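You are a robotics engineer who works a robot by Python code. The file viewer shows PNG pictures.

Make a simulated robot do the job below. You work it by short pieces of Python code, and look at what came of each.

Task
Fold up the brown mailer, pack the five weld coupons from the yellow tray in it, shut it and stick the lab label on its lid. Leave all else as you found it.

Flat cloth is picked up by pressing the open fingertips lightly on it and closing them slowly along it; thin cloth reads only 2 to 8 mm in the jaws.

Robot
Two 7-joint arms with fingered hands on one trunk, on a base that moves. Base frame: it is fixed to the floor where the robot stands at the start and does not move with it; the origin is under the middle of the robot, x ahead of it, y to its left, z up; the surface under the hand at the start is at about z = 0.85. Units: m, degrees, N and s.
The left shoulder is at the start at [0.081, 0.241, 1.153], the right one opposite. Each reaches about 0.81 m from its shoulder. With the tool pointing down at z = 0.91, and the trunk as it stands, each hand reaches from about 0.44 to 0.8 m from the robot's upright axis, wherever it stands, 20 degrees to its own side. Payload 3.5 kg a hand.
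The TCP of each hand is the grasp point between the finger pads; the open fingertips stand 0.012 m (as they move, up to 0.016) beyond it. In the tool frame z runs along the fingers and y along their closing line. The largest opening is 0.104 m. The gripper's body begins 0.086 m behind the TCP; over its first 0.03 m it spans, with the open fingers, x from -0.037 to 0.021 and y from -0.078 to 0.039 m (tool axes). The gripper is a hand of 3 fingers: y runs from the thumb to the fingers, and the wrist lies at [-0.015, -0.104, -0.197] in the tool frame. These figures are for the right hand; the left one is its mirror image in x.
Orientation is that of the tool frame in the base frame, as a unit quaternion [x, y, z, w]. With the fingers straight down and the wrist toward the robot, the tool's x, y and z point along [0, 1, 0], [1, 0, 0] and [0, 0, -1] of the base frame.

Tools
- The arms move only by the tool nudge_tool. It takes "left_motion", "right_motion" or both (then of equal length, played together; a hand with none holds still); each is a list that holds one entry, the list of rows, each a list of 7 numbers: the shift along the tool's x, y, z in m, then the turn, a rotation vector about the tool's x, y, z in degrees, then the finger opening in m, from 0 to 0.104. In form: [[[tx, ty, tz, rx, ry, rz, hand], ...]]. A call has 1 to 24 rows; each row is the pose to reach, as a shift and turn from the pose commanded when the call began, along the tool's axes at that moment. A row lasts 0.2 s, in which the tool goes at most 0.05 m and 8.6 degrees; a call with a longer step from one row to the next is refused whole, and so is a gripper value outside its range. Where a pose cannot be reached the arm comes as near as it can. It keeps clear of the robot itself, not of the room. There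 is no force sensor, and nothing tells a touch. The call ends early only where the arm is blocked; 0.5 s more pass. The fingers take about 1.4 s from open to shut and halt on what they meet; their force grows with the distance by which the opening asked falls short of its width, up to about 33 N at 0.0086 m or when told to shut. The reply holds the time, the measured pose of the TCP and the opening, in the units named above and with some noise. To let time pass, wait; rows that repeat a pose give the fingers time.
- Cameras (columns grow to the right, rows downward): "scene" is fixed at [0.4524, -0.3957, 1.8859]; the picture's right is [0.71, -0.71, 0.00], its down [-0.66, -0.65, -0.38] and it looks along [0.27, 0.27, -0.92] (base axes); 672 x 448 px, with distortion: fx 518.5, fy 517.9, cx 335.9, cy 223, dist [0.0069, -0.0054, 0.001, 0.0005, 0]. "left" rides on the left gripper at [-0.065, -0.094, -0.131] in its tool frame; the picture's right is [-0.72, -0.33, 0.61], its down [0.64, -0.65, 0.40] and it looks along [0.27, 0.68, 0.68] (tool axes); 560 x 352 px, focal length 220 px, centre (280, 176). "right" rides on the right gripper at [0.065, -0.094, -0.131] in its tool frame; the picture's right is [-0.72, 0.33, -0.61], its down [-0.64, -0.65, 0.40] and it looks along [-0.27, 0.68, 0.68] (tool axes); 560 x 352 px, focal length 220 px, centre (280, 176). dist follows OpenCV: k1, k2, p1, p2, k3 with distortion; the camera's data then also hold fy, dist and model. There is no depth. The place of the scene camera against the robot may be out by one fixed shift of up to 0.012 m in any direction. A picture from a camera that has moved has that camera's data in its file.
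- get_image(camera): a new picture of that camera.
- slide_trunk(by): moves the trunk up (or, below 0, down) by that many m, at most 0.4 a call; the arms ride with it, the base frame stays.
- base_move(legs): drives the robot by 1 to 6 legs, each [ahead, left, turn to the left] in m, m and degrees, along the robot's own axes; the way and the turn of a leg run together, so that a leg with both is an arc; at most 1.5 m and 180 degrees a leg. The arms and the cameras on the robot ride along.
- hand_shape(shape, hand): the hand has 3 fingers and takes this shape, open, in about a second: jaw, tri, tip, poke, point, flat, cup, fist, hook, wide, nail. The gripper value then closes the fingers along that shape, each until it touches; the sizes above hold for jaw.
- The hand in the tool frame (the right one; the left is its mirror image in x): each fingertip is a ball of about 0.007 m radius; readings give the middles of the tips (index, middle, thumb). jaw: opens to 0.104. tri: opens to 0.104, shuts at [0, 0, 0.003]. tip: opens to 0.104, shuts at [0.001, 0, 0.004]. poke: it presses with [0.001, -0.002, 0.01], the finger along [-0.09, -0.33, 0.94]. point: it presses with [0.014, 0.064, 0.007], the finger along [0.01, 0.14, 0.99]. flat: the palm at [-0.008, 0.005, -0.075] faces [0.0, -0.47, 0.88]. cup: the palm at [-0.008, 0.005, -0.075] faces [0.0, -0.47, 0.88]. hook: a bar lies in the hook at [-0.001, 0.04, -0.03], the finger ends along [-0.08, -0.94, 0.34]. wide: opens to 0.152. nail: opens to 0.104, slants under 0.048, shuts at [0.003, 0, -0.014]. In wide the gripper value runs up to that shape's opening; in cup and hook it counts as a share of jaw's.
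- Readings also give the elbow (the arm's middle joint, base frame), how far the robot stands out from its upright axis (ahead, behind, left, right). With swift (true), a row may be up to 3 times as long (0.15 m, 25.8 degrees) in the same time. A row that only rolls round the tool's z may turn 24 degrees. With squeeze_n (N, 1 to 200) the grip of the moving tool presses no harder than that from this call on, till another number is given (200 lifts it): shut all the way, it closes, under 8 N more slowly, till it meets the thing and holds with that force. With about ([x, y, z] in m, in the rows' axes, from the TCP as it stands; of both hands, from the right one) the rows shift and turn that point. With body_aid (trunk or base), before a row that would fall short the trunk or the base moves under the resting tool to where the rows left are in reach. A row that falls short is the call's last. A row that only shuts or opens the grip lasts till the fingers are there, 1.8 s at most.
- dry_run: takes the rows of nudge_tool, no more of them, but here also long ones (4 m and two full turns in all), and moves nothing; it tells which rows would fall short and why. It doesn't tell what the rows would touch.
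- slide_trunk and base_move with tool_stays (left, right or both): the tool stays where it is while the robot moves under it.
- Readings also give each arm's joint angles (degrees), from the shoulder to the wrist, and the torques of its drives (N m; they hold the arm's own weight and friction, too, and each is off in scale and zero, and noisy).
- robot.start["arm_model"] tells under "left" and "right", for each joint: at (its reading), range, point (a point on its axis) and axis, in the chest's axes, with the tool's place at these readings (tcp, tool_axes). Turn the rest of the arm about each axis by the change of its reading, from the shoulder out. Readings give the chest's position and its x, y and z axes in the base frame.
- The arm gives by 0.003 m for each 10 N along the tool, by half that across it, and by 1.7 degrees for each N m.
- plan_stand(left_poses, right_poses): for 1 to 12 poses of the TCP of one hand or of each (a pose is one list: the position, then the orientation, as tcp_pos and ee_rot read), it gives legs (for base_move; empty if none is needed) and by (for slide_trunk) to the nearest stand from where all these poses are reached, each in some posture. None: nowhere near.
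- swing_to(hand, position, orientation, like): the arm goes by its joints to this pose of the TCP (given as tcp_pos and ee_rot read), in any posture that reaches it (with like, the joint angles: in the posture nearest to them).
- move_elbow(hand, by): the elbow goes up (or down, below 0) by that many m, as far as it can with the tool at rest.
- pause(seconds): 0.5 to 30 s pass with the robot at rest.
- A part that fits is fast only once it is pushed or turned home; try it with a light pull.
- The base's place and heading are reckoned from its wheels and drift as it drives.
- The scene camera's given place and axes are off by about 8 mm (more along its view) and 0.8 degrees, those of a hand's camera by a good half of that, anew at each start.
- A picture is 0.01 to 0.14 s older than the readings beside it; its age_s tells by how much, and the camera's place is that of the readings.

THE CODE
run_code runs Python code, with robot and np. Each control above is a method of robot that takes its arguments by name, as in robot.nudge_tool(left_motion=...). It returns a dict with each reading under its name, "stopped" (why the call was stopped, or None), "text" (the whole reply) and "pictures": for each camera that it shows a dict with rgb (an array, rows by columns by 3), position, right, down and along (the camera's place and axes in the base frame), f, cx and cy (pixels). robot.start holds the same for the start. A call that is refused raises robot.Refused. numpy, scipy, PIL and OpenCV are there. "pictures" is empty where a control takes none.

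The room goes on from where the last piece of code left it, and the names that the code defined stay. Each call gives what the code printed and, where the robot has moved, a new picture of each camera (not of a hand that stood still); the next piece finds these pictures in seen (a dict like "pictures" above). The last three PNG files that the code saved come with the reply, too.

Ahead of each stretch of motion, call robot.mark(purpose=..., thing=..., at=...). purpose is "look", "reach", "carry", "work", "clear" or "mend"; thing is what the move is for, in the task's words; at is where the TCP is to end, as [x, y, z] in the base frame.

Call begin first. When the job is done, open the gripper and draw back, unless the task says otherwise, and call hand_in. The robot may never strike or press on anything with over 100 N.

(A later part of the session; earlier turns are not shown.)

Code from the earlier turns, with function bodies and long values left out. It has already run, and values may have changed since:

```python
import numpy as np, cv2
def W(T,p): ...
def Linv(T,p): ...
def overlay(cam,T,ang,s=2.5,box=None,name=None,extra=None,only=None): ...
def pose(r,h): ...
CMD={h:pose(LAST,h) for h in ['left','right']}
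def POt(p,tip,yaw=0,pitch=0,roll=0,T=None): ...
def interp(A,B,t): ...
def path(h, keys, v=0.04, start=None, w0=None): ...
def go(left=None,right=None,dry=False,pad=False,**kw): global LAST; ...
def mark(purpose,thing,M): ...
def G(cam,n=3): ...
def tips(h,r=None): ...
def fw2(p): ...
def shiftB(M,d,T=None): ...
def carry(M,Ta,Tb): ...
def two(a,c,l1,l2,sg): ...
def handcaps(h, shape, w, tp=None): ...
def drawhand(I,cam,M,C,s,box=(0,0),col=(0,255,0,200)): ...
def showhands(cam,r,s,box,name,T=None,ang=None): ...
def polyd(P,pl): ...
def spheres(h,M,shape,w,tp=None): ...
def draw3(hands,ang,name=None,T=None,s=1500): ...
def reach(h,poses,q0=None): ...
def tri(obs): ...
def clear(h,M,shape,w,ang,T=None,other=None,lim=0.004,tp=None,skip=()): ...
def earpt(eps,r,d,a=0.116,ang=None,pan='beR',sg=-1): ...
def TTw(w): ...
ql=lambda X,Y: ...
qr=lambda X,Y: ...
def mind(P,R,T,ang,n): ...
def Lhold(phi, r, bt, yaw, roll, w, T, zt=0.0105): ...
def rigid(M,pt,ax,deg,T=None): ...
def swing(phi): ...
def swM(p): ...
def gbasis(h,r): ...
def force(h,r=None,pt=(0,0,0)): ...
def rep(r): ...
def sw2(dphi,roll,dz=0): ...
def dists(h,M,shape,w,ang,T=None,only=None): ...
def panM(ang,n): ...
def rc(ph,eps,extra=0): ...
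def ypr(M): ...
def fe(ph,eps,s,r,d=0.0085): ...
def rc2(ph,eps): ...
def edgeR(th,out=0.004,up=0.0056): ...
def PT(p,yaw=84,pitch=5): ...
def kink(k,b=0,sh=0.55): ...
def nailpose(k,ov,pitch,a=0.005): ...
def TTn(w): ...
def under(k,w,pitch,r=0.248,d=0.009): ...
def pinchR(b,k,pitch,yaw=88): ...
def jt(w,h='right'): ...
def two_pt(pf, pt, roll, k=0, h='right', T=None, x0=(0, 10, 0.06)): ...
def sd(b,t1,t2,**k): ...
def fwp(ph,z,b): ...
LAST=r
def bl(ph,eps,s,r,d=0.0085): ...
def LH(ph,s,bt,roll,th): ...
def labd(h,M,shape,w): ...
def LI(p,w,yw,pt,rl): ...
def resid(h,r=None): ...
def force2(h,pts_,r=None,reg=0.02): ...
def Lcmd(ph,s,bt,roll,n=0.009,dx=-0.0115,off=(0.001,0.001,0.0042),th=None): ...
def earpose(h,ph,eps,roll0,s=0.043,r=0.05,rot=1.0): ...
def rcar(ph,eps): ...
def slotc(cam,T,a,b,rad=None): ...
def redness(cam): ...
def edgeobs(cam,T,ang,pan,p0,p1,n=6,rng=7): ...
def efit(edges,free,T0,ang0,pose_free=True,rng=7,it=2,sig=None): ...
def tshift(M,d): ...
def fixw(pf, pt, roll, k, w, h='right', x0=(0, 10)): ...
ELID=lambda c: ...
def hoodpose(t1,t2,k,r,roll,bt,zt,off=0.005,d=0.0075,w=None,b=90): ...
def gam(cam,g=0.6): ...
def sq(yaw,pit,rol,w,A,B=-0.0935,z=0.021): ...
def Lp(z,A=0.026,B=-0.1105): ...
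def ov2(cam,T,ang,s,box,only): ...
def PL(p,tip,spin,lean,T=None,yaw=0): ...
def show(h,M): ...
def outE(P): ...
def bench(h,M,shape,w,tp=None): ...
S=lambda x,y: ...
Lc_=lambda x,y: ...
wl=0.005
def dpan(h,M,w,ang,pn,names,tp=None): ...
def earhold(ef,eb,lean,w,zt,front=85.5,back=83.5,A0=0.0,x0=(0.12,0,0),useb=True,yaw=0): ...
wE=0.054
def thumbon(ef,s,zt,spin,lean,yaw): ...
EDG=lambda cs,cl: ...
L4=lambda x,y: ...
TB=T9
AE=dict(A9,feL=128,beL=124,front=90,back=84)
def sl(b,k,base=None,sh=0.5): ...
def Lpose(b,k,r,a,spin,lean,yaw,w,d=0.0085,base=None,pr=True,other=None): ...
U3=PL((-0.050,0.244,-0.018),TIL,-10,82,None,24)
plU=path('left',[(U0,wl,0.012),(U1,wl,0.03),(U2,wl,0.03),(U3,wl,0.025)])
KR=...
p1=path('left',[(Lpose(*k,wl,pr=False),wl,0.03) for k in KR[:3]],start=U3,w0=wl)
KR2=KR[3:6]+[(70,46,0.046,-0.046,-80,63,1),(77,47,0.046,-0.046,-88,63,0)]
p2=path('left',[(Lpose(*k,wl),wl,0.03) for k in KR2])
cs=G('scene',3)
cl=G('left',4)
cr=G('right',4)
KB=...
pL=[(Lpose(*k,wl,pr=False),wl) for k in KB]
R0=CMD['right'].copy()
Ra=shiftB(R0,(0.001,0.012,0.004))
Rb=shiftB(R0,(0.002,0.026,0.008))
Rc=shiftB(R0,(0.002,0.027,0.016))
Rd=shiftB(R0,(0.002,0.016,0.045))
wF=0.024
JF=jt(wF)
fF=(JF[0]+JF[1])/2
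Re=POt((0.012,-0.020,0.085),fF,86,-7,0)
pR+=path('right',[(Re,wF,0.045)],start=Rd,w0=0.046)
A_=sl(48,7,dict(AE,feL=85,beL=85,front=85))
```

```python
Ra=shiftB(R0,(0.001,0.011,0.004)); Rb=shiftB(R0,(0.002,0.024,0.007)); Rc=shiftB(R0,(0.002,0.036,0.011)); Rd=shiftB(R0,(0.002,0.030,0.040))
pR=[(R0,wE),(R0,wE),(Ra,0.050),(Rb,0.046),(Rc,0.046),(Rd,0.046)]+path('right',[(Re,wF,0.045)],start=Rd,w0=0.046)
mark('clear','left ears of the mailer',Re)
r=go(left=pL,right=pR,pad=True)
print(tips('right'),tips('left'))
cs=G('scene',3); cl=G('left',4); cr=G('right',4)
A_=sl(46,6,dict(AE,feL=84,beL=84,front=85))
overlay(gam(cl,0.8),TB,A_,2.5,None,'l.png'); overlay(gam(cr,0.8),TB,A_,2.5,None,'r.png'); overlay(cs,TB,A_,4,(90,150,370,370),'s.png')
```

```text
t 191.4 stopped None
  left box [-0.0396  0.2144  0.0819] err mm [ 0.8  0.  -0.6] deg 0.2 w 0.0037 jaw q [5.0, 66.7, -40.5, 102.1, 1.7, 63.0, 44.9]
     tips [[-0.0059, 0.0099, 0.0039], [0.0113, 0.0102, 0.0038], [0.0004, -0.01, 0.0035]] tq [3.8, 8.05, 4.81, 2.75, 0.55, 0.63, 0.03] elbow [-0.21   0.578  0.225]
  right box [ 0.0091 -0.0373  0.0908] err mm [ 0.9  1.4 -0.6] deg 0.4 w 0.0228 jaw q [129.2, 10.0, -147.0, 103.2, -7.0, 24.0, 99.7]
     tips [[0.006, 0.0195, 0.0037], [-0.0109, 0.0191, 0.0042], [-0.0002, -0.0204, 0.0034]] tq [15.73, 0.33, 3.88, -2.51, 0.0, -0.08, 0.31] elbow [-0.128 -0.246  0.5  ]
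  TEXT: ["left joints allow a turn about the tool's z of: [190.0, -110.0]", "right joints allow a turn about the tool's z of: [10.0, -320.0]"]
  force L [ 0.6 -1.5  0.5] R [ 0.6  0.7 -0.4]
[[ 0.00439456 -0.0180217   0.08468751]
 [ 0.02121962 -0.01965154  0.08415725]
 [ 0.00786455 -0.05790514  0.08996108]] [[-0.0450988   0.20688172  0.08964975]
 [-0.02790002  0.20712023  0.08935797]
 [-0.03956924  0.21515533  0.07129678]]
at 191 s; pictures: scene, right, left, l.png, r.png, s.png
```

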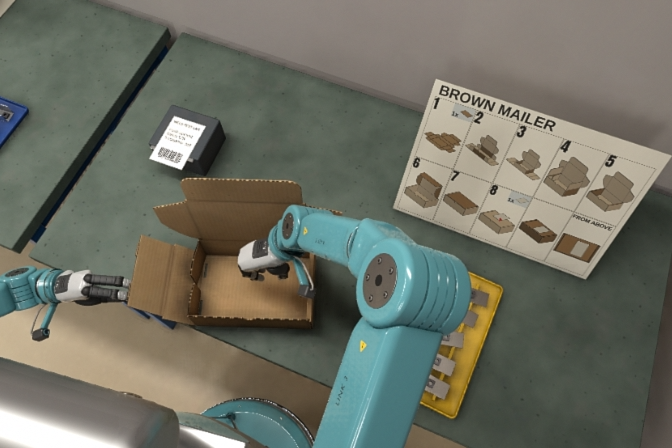

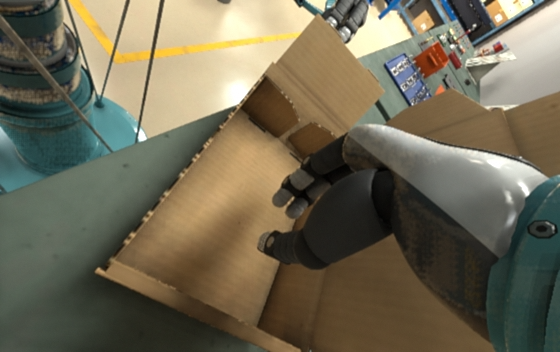

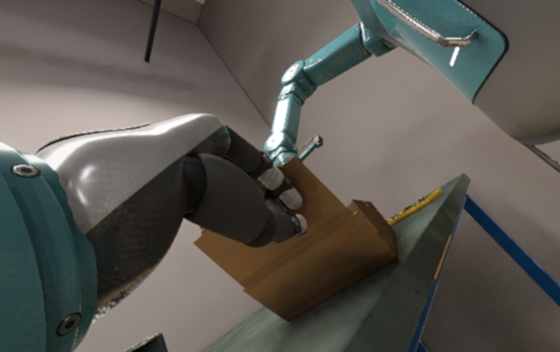

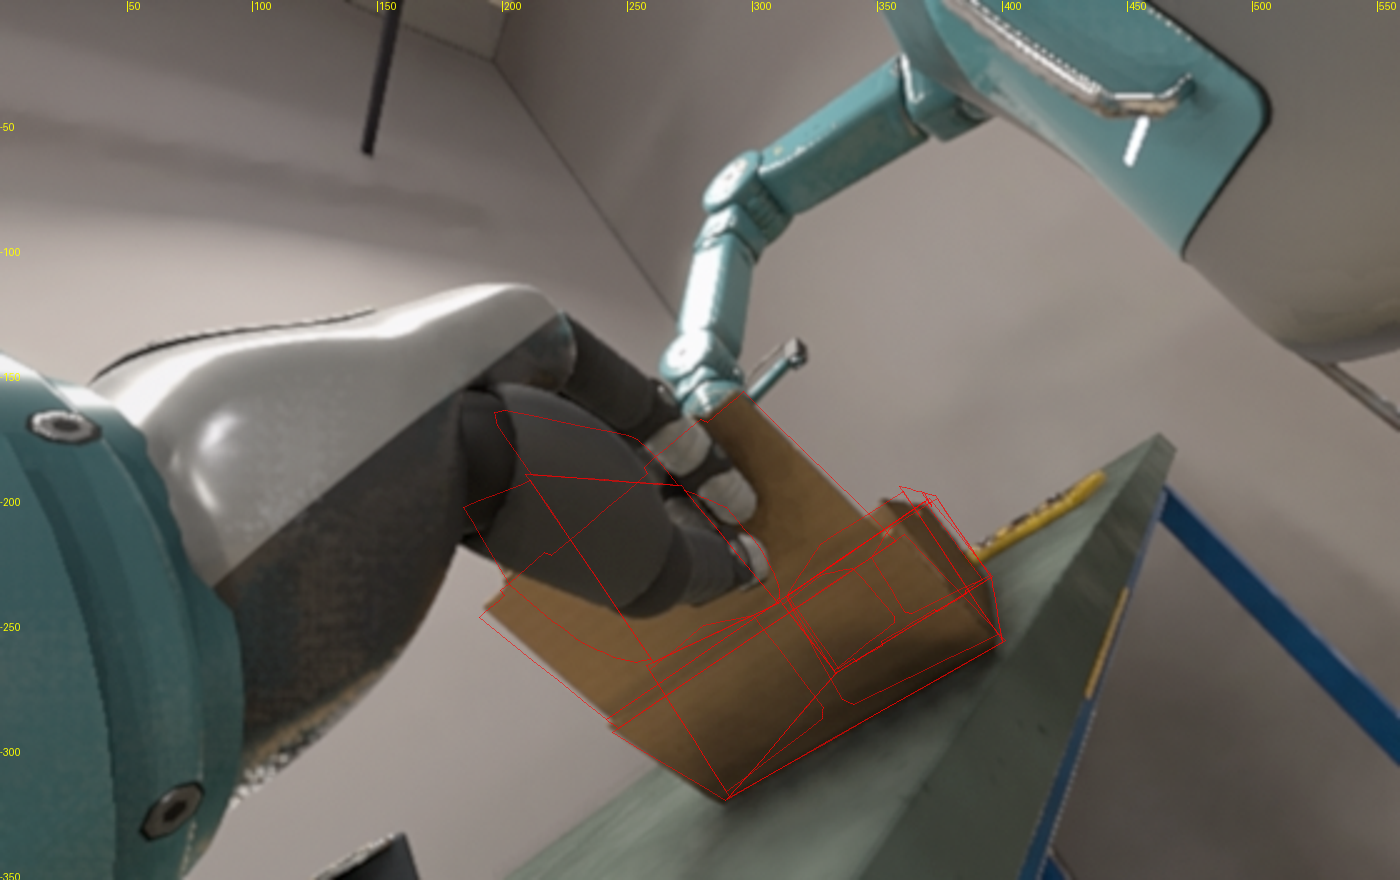

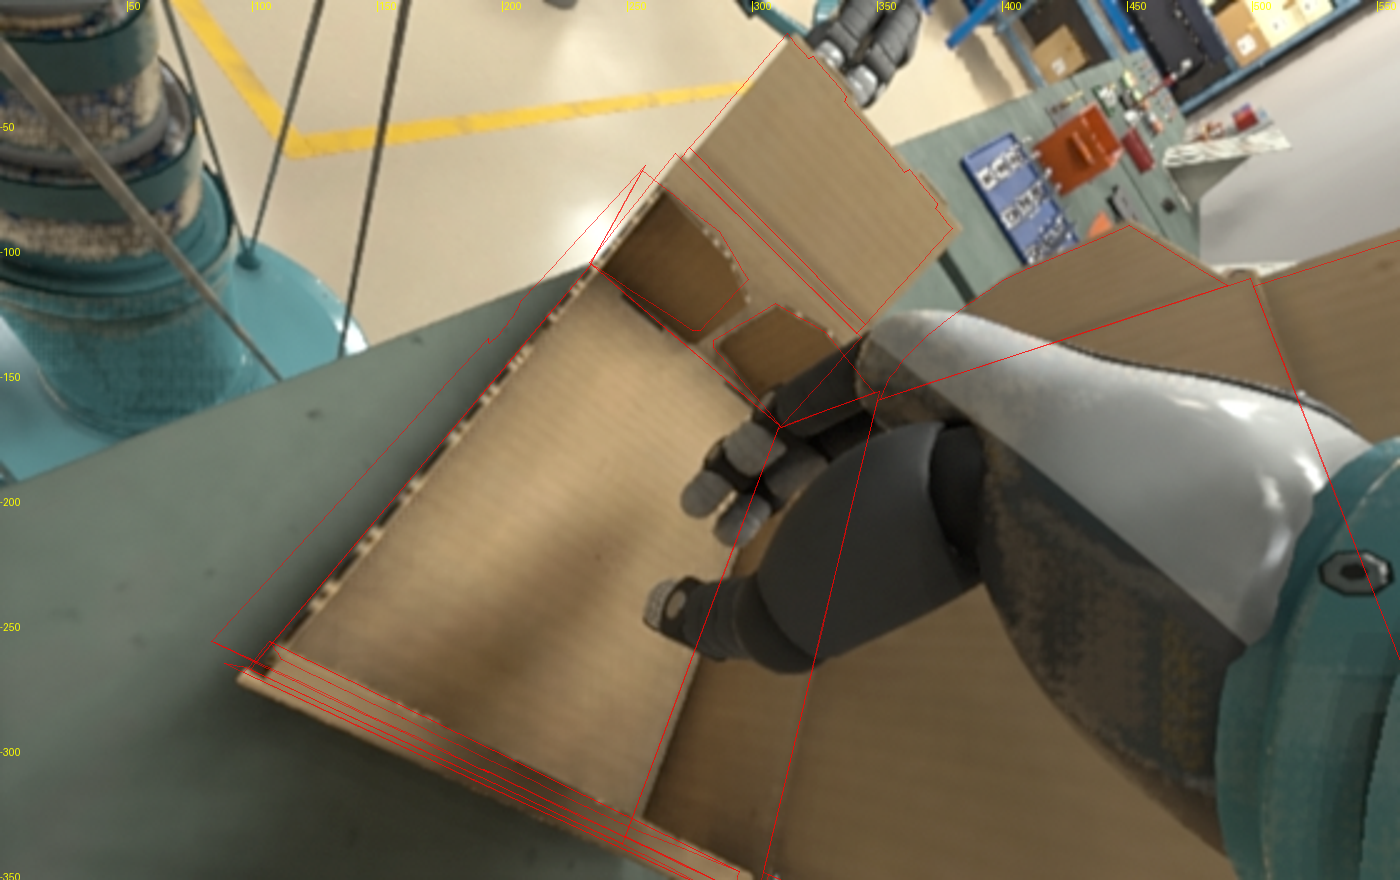

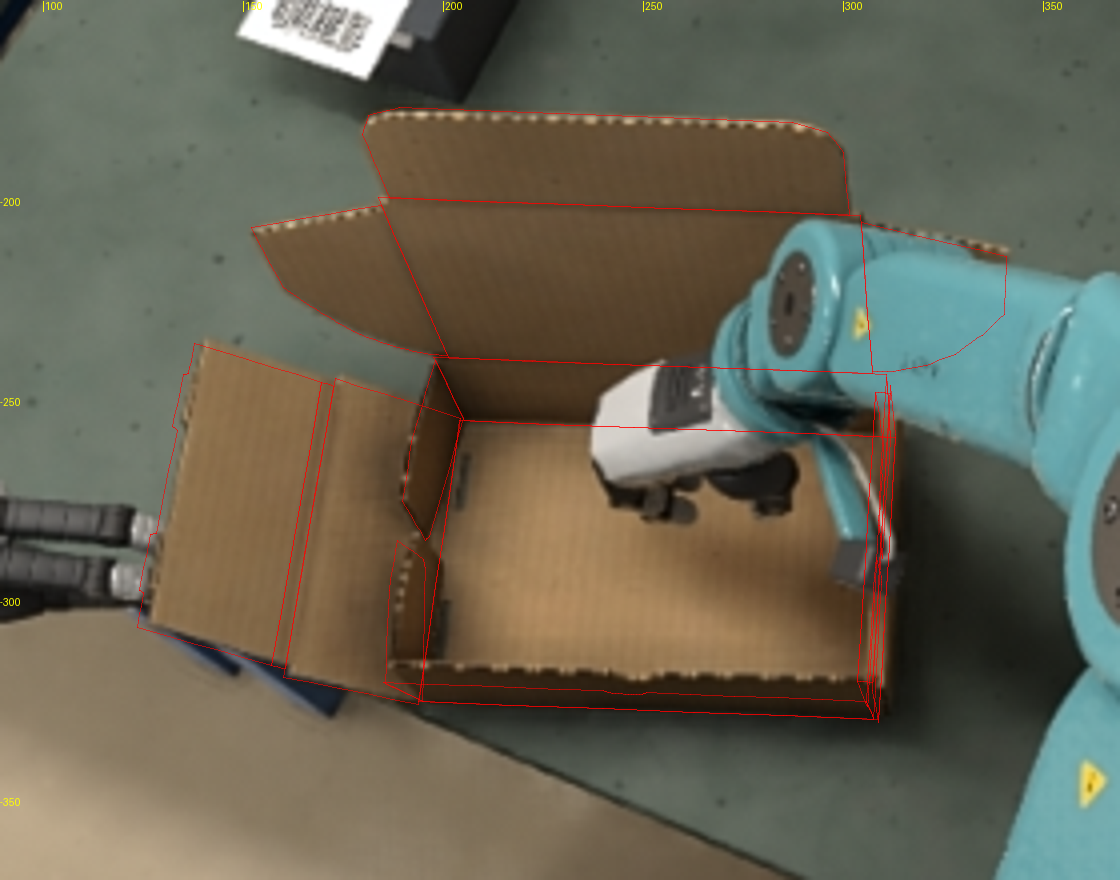

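```python
AF=dict(AE,feL=90,beL=88,front=91,back=84)
Rf=POt((0.012,-0.020,0.020),fF,86,-7,0); Rg=POt((0.012,-0.020,0.001),fF,86,-7,0)
ORf=('right',POt((0.012,-0.020,0.0097),fF,86,-7,0),'jaw',wF,None)
print(clear(*ORf[:4],AF,lim=0.01))
KF=[((56,9,0.047,-0.045,-89,66,0),0.014),((66,12,0.047,-0.045,-90,65,0),0.026),((77,15,0.047,-0.045,-90,62,0),0.040),((88,20,0.048,-0.045,-90,56,0),0.052),
    ((90,38,0.049,-0.045,-90,48,0),0.062),((90,56,0.050,-0.045,-90,40,0),0.064),((90,74,0.050,-0.045,-90,32,0),0.064),((90,92,0.051,-0.045,-90,24,0),0.064),
    ((90,110,0.051,-0.045,-90,16,0),0.064),((90,128,0.052,-0.045,-90,9,0),0.064),((90,144,0.053,-0.045,-90,3,0),0.060)]
pF=[(Lpose(*k,w,base=AF,other=ORf),w) for k,w in KF]
pF=path('left',[(M,w,0.03) for M,w in pF])
pRf=path('right',[(Rf,wF,0.035),(Rg,wF,0.007)])
print(len(pF),reach('left',[p[0] for p in pF]))
r=go(right=pRf,dry=True); r=go(left=pF,dry=True)
```

```text
index1|base:0 middle1|base:0 index1|table:3 middle1|table:3 thumb1|base:5 thumb1|table:8
56 9 [-0.045  0.187  0.107] index1|inL:0 middle1|inL:0 (np.str_('wrist'), 48) | R: 
66 12 [-0.045  0.165  0.119] index1|inL:0 middle1|inL:0 (np.str_('wrist'), 53) | R: 
77 15 [-0.045  0.139  0.127] middle1|inL:0 index1|inL:0 (np.str_('wrist'), 62) | R: 
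88 20 [-0.045  0.109  0.13 ] index1|inL:0 middle1|inL:0 (np.str_('thumb1'), 67) | R: 
90 38 [-0.045  0.089  0.125] index1|inL:0 middle1|inL:0 (np.str_('thumb1'), 61) | R: 
90 56 [-0.045  0.075  0.116] index1|inL:0 middle1|inL:0 (np.str_('thumb1'), 58) | R: 
90 74 [-0.045  0.065  0.102] middle1|inL:0 index1|inL:0 (np.str_('thumb1'), 54) | R: 
90 92 [-0.045  0.058  0.086] middle1|inL:0 index1|inL:0 (np.str_('thumb1'), 48) | R: 
90 110 [-0.045  0.058  0.07 ] index1|inL:0 middle1|inL:0 (np.str_('thumb1'), 41) | R: 
90 128 [-0.045  0.063  0.054] index1|inL:0 middle1|inL:0 (np.str_('thumb1'), 35) | R: 
90 144 [-0.045  0.071  0.041] middle1|inL:0 index1|inL:0 (np.str_('thumb1'), 31) | R: 
11 [38, 35, 31, 26, 22, 18, 16, 15, 5, 3, 6]
5 rows; every row is in reach
right fingertips at the last pose, as now bent (base frame): [[0.552, -0.09, 0.852], [0.565, -0.079, 0.852], [0.581, -0.116, 0.858]]
11 rows; every row is in reach
left fingertips at the last pose, as now bent (base frame): [[0.435, -0.038, 0.889], [0.448, -0.026, 0.889], [0.426, -0.019, 0.889]]
at 191 s; pictures: scene
```

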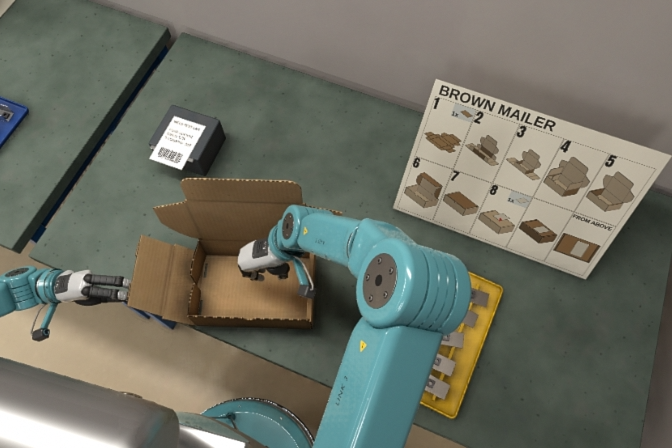

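```python
hold=[(CMD['left'].copy(),wl)]*(len(pRf)-1)
mark('work','left side wall of the mailer',pF[6][0])
r=go(left=hold+pF[:7],right=pRf,pad=True)
print(tips('right'),tips('left'))
cs=G('scene',3); cl=G('left',4); cr=G('right',4)
A_=sl(90,74,AF)
overlay(gam(cl,0.8),TB,A_,2.5,None,'l.png'); overlay(gam(cr,0.8),TB,A_,2.5,None,'r.png'); overlay(cs,TB,A_,4,(90,150,370,370),'s.png')
```

```text
t 194.1 stopped None
  left box [-0.0389  0.0991  0.083 ] err mm [ 0.1 -1.1 -1.8] deg 0.3 w 0.0689 jaw q [66.1, 65.5, -92.4, 127.6, -56.0, 12.3, 112.8]
     tips [[-0.0057, 0.0447, 0.0033], [0.0108, 0.0431, 0.0039], [-0.0004, -0.0397, 0.0025]] tq [5.95, 3.11, 5.07, 2.14, 0.12, -0.08, -0.02] elbow [-0.103  0.544  0.283]
  right box [ 0.0075 -0.0362  0.0145] err mm [-0.7  2.5  7.1] deg 0.8 w 0.0237 jaw q [115.6, 10.9, -145.5, 98.1, -17.3, 18.6, 102.3]
     tips [[0.0062, 0.0175, 0.0047], [-0.0109, 0.0191, 0.0042], [-0.0002, -0.0204, 0.0034]] tq [7.79, -0.15, -0.07, -1.76, -0.89, -0.58, -0.18] elbow [-0.104 -0.256  0.434]
  TEXT: ["left joints allow a turn about the tool's z of: [230.0, 0.0]", "right joints allow a turn about the tool's z of: [10.0, -160.0]"]
  force L [-0.3  1.5 -0.7] R [  3.4   1.2 -22.9]
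[[ 0.00251122 -0.01890207  0.0079084 ]
 [ 0.01968682 -0.0184902   0.00813057]
 [ 0.00622857 -0.05679233  0.01334616]] [[-0.04475915  0.05952669  0.10399023]
 [-0.02825391  0.06053142  0.10267199]
 [-0.03921816  0.13135917  0.05970159]]
at 194 s; pictures: scene, right, left, l.png, r.png, s.png
```

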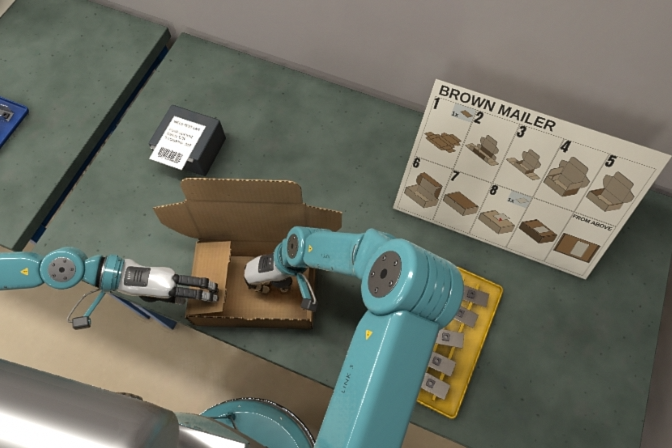

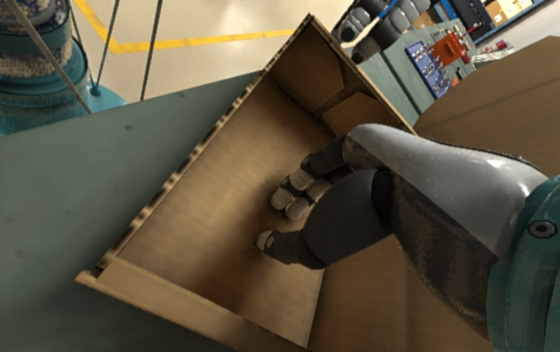

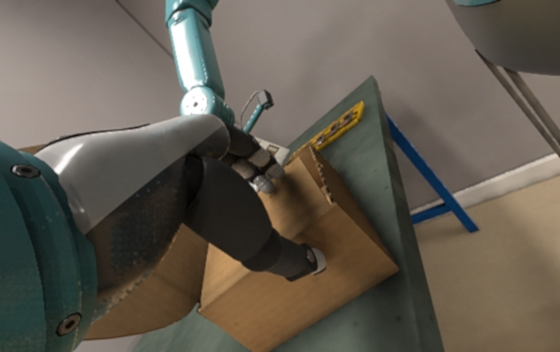

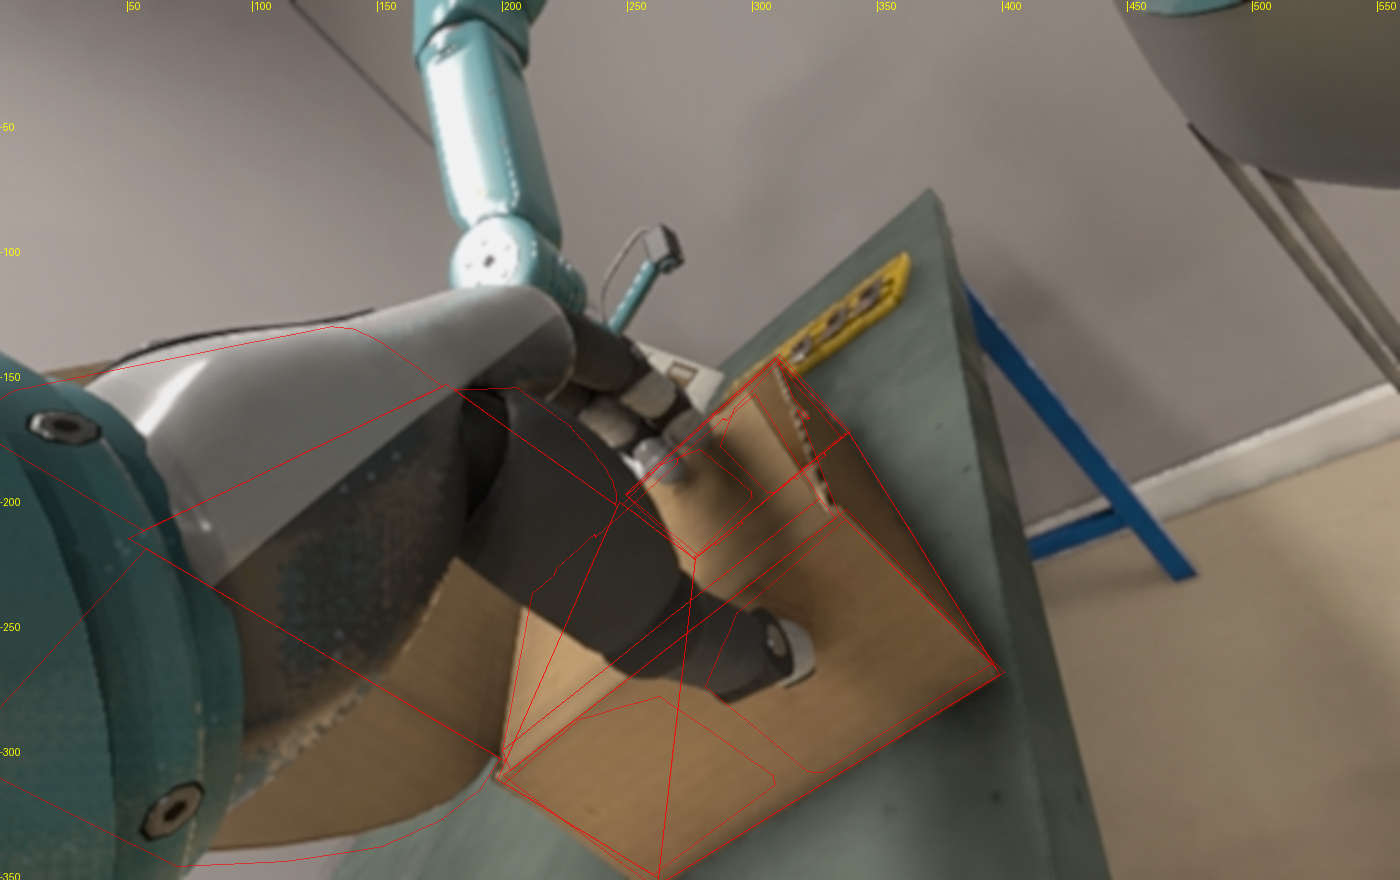

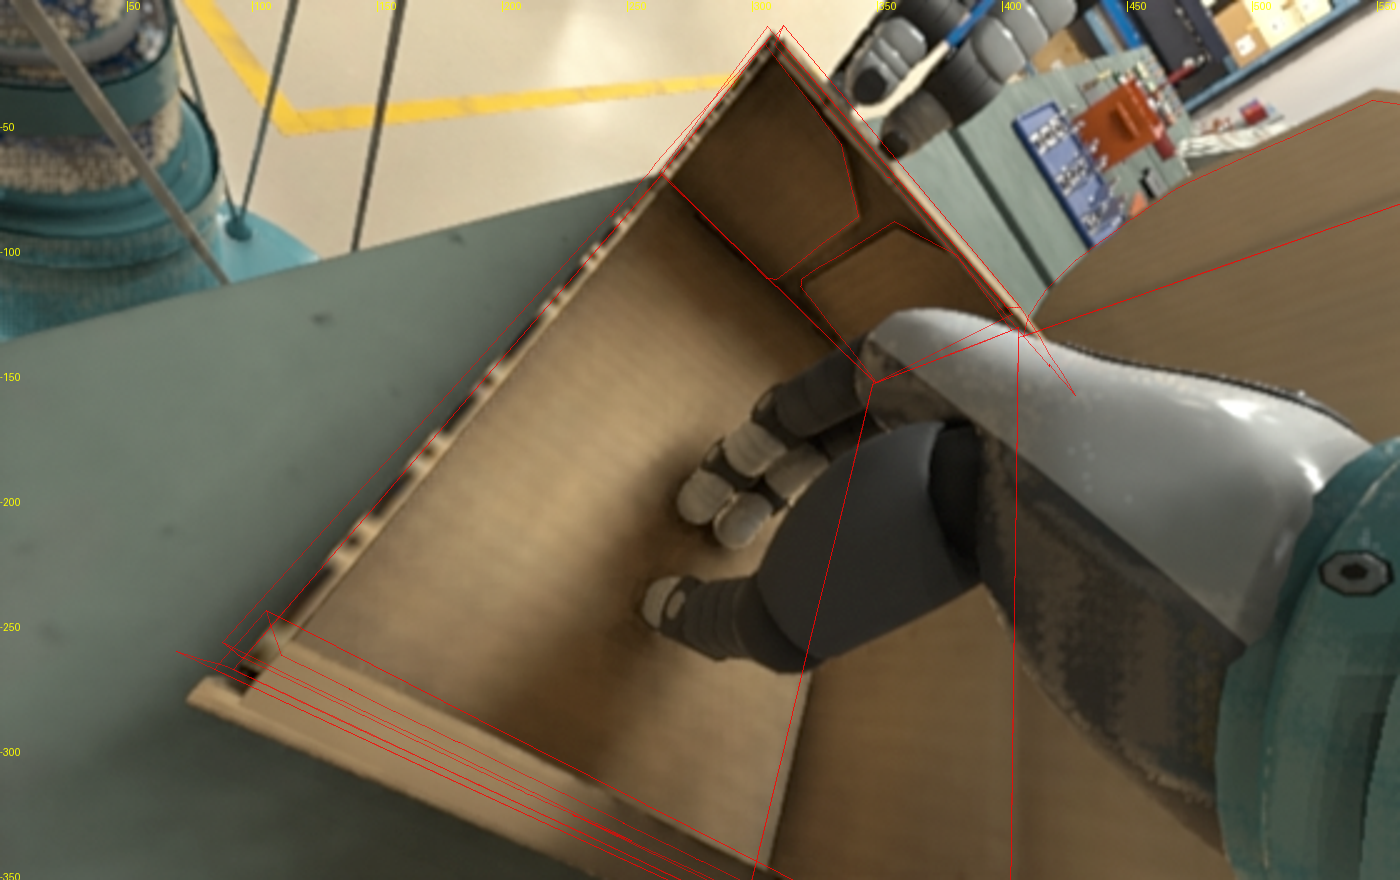

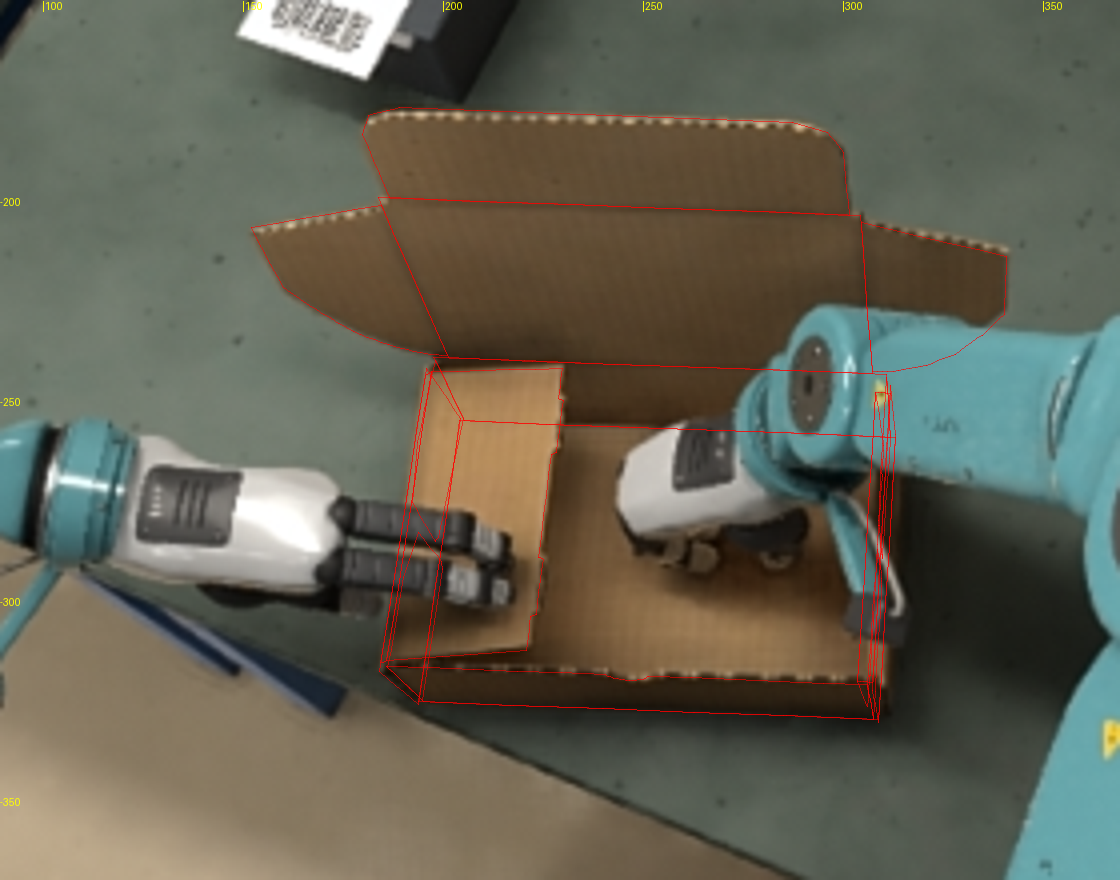

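```python
p3=list(pF[7:])
for B,z,w,le in [(0.081,0.032,0.052,1),(0.089,0.027,0.041,0),(0.093,0.025,0.029,0),(0.097,0.024,0.017,0),(0.1012,0.024,0.0075,0)]:
    p3.append((PL((-0.045,B,z),jt(w,'left')[0],-90,le),w))
p3.append((p3[-1][0],0.0))
for M,w in p3[-6:]: print(clear('left',M,'jaw',w,sl(90,168,AF),other=ORf,lim=0.004))
mark('work','left side wall of the mailer',p3[-1][0])
r=go(left=p3,squeeze_n=20)
print(tips('right'),tips('left'))
cs=G('scene',3); cl=G('left',4); cr=G('right',6)
A_=dict(AF,outL=90,stL=52,inL=120)
overlay(gam(cl,0.8),TB,A_,5,(200,100,440,310),'l.png'); overlay(gam(cr,0.7),TB,None,7,(250,0,430,170),'r.png')
```

```text
index1|inL:0 middle1|inL:0
index1|inL:-4 middle1|inL:-4 index2|inL:2 middle2|inL:2
middle1|inL:-8 index1|inL:-8 index2|inL:-2 middle2|inL:-2
middle1|inL:-8 index1|inL:-8 index2|inL:-6 middle2|inL:-6 thumb1|outL:-0 middle1|feL:2 index1|feL:2 thumb1|feL:2
middle2|inL:-8 index2|inL:-8 middle1|inL:-8 index1|inL:-8 thumb1|outL:-4 index1|feL:-1 middle1|feL:-1 thumb1|feL:-1 index1|outL:1 middle1|outL:1 index2|feL:1 middle2|feL:1 thumb2|outL:2 index2|outL:4 middle2|outL:4
t 197.4 stopped None
  left box [-0.0391  0.1113  0.027 ] err mm [-0.1 -1.2 -1. ] deg 0.3 w 0.0198 jaw q [53.3, 49.7, -70.8, 127.1, -115.9, 57.0, 172.2]
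     tips [[-0.0061, 0.0118, 0.0022], [0.011, 0.0124, 0.0022], [-0.0017, -0.0096, -0.0001]] tq [8.05, 1.11, 5.86, 2.91, 0.02, -1.39, 0.0] elbow [-0.078  0.489  0.223]
  right box [ 0.0079 -0.0362  0.0149] err mm [-0.3  2.4  7.5] deg 0.9 w 0.0246 jaw q [115.2, 11.1, -145.4, 97.9, -17.3, 18.6, 102.1]
     tips [[0.0061, 0.0192, 0.0038], [-0.0109, 0.0191, 0.0042], [-0.0002, -0.0204, 0.0034]] tq [7.69, -1.09, 0.29, -0.75, -0.7, -0.32, -0.02] elbow [-0.103 -0.254  0.434]
  TEXT: ["left joints allow a turn about the tool's z of: [360.0, 0.0]"]
  force L [ 1.1 -4.  -0.3] R [  1.8   2.8 -22.6]
[[ 0.00309375 -0.01717046  0.009075  ]
 [ 0.02003871 -0.0185212   0.00861259]
 [ 0.00660077 -0.05685155  0.01367088]] [[-0.04521112  0.09947662  0.0247804 ]
 [-0.02811252  0.09884103  0.02471602]
 [-0.04075796  0.12086397  0.02709578]]
at 198 s; pictures: scene, left, l.png, r.png
```

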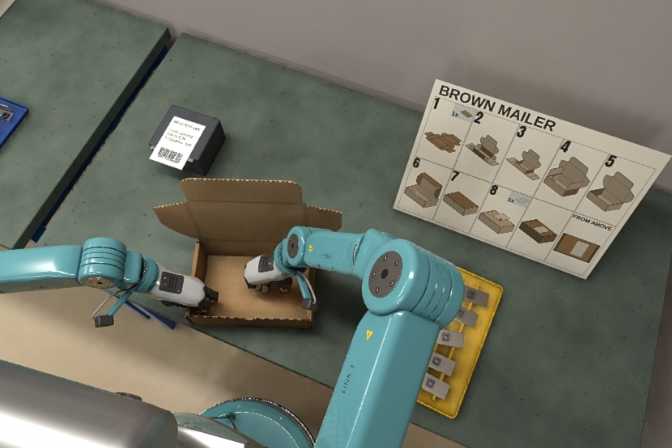

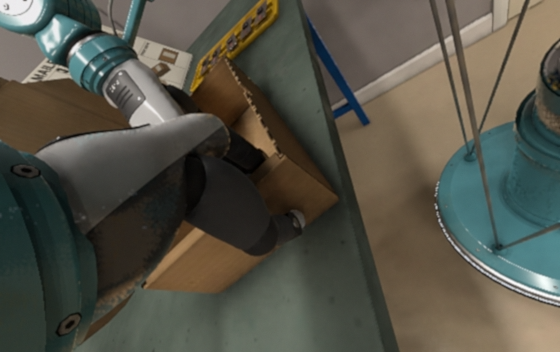

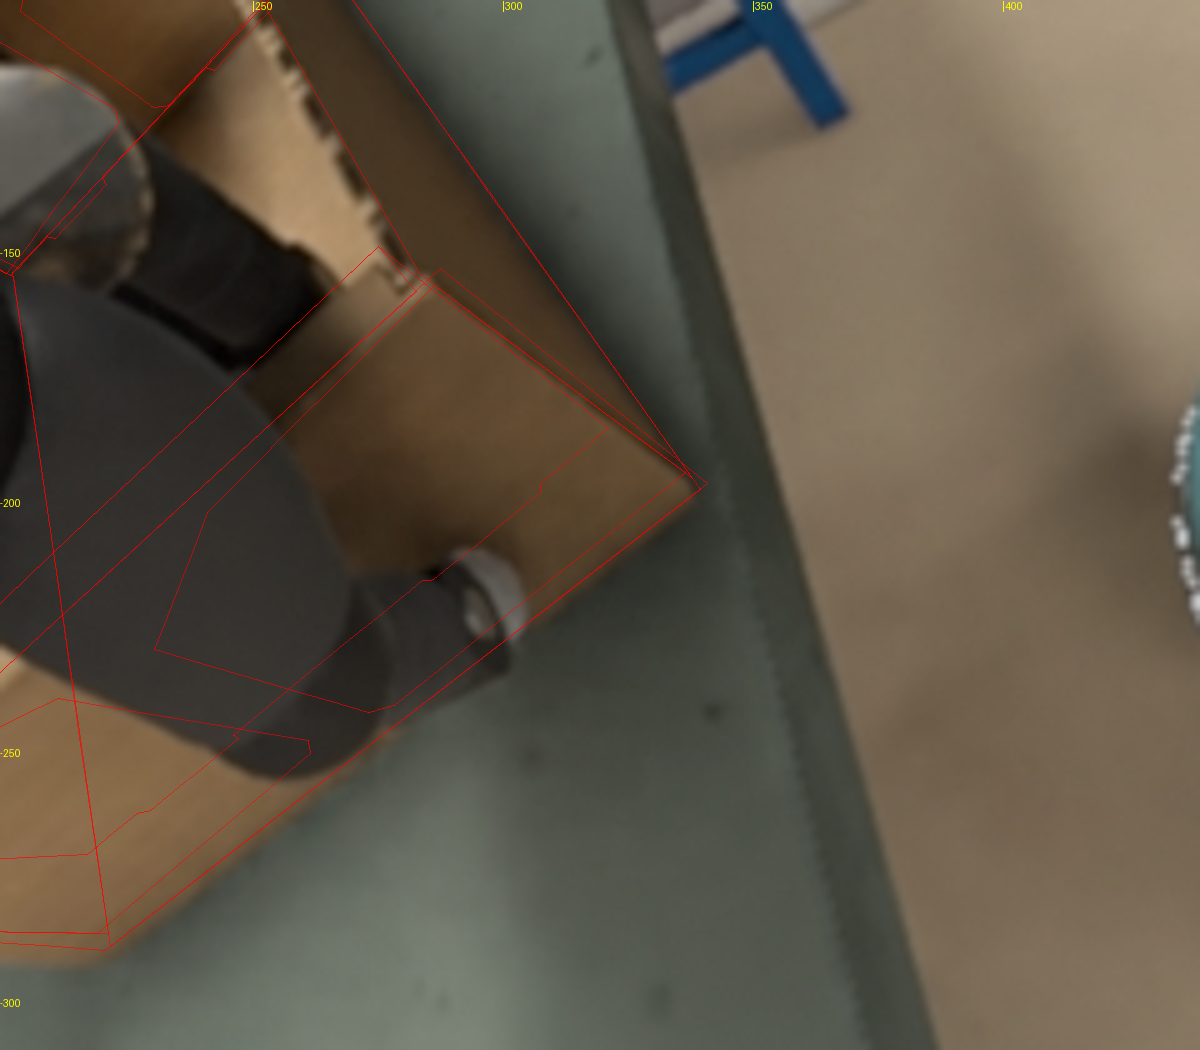

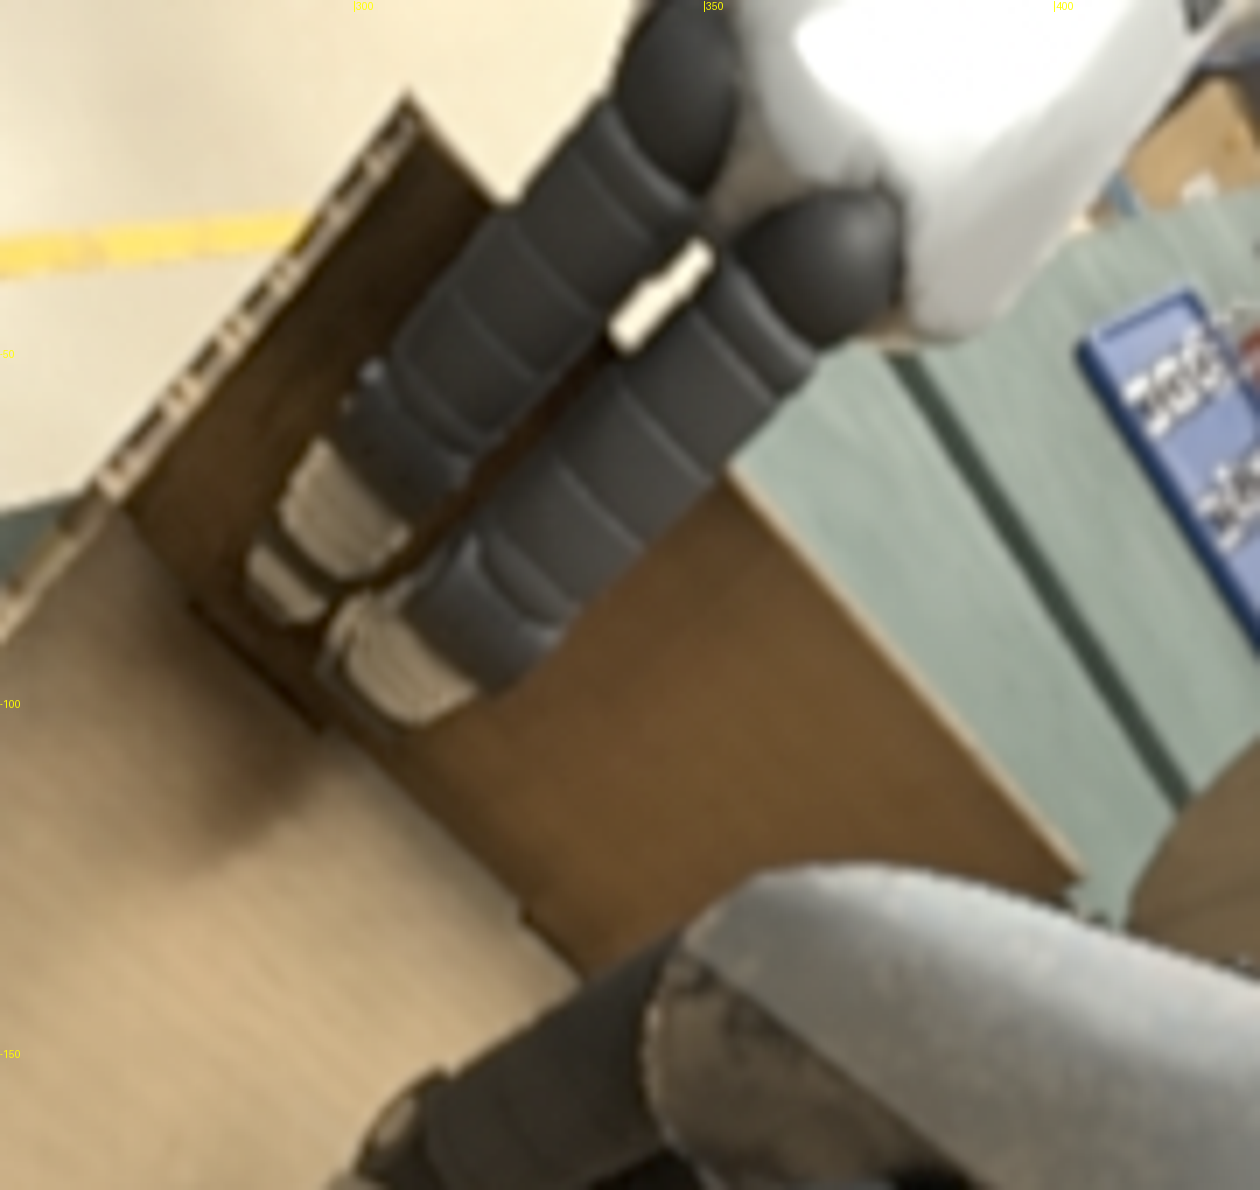

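```python
OL=('left',pose(LAST,'left'),'jaw',0.012,LAST['left_fingertips'])
A_=dict(AF,outL=90,stL=60,inL=115)
def Rp(z,B=0.1095,A=0.029): return POt((A,B,z),fF,84,6,-5)
Ra=shiftB(CMD['right'],(0,0,0.016)); Rb=Rp(0.100,0.062,0.024); Rc=Rp(0.099); Rd=Rp(0.088); Re=Rp(0.070)
pR=path('right',[(Ra,wF,0.009),(Rb,wF,0.04),(Rc,wF,0.03),(Rd,wF,0.012),(Re,wF,0.006)])
for M,w in pR: print(np.round(Linv(TB,W(M,fF)),3),clear('right',M,'jaw',w,A_,other=OL,lim=0.01,skip=('table','base')))
r=go(right=pR,dry=True)
```

```text
[ 0.012 -0.02   0.009] 
[ 0.012 -0.02   0.017] 
[0.016 0.007 0.045] 
[0.02  0.035 0.072] 
[0.024 0.062 0.1  ] 
[0.026 0.086 0.099] 
[0.029 0.11  0.099] 
[0.029 0.11  0.088] index1|stL:1 index1|inL:1 middle1|stL:2 middle1|inL:2 index1|outL:5 middle1|outL:7 middle1|beL:8
[0.029 0.11  0.082] index1|stL:-5 index1|inL:-5 middle1|stL:-4 middle1|inL:-4 index1|outL:-1 middle1|outL:2 middle1|beL:2 index1|beL:5 index2|stL:9 index2|inL:9
[0.029 0.11  0.076] middle1|inL:-8 middle1|stL:-7 index1|stL:-7 index1|inL:-6 index1|outL:-4 middle1|beL:-2 middle1|outL:-2 index1|beL:-0 index2|stL:3 index2|inL:3 middle2|stL:4 middle2|inL:4 index2|outL:6 middle2|outL:8 middle2|beL:9
[0.029 0.11  0.07 ] middle1|inL:-8 middle1|stL:-7 index1|stL:-6 index1|inL:-6 index1|outL:-5 index1|beL:-4 middle1|beL:-4 middle1|outL:-3 index2|stL:-2 index2|inL:-2 middle2|stL:-1 middle2|inL:-1 index2|outL:0 middle2|outL:2 middle2|beL:3 index2|beL:7
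11 rows; every row is in reach
right fingertips at the last pose, as now bent (base frame): [[0.475, 0.016, 0.92], [0.488, 0.026, 0.921], [0.503, -0.012, 0.917]]
at 198 s; pictures: scene
```

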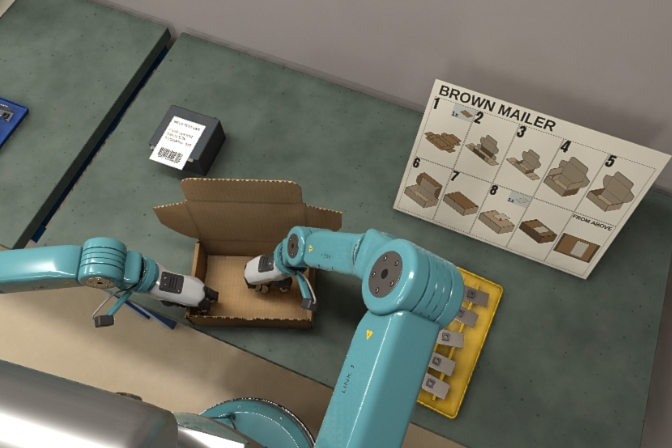

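```python
Re=Rp(0.073)
pR=path('right',[(Ra,wF,0.009),(Rb,wF,0.04),(Rc,wF,0.03),(Rd,wF,0.012),(Re,wF,0.005)])
ML=shiftB(CMD['left'],(0,0.001,-0.004))
mark('work','top of the left side wall of the mailer',Re)
r=go(left=[(interp(CMD['left'],ML,0.5),0),(ML,0)],right=pR,pad=True,squeeze_n=200)
print(tips('right'),tips('left'),len(r['text']))
cl=G('left',6); cr=G('right',6)
overlay(gam(cl,0.7),TB,None,12,(250,125,320,185),'l.png'); overlay(gam(cr,0.6),TB,None,5,(80,90,330,300),'r.png')
```

```text
t 200.2 stopped None
  left box [-0.0374  0.1126  0.0266] err mm [ 1.6 -0.9  2.6] deg 0.5 w 0.0097 jaw q [53.3, 49.9, -70.6, 127.0, -116.1, 56.4, 172.0]
     tips [[-0.0085, 0.0089, 0.0029], [0.0116, 0.0096, 0.0022], [-0.0023, -0.0086, 0.0016]] tq [5.15, 2.55, 1.98, 2.65, 0.73, 0.54, 0.03] elbow [-0.081  0.49   0.216]
  right box [0.0256 0.0935 0.0859] err mm [ 1.5  3.3 11.2] deg 1.2 w 0.0251 jaw q [116.1, 5.9, -132.1, 99.2, -18.2, 9.2, 111.2]
     tips [[0.0056, 0.018, 0.0025], [-0.0109, 0.0191, 0.0042], [-0.0002, -0.0204, 0.0034]] tq [5.92, -0.3, -2.63, 0.53, -0.96, 1.04, -0.3] elbow [-0.099 -0.224  0.443]
  TEXT: ["left joints allow a turn about the tool's z of: [60.0, 0.0]", "right joints allow a turn about the tool's z of: [100.0, -170.0]"]
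  force L [-4.   2.  -5.9] R [  1.2  -0.3 -25.7]
[[0.02221868 0.11216039 0.08516231]
 [0.03883016 0.11153256 0.08504143]
 [0.02403792 0.07370305 0.07999184]] [[-0.04586207  0.10361979  0.02369369]
 [-0.02576233  0.10300916  0.02447959]
 [-0.03974125  0.12115332  0.02491475]] 1189
at 200 s; pictures: scene, right, left, l.png, r.png
```

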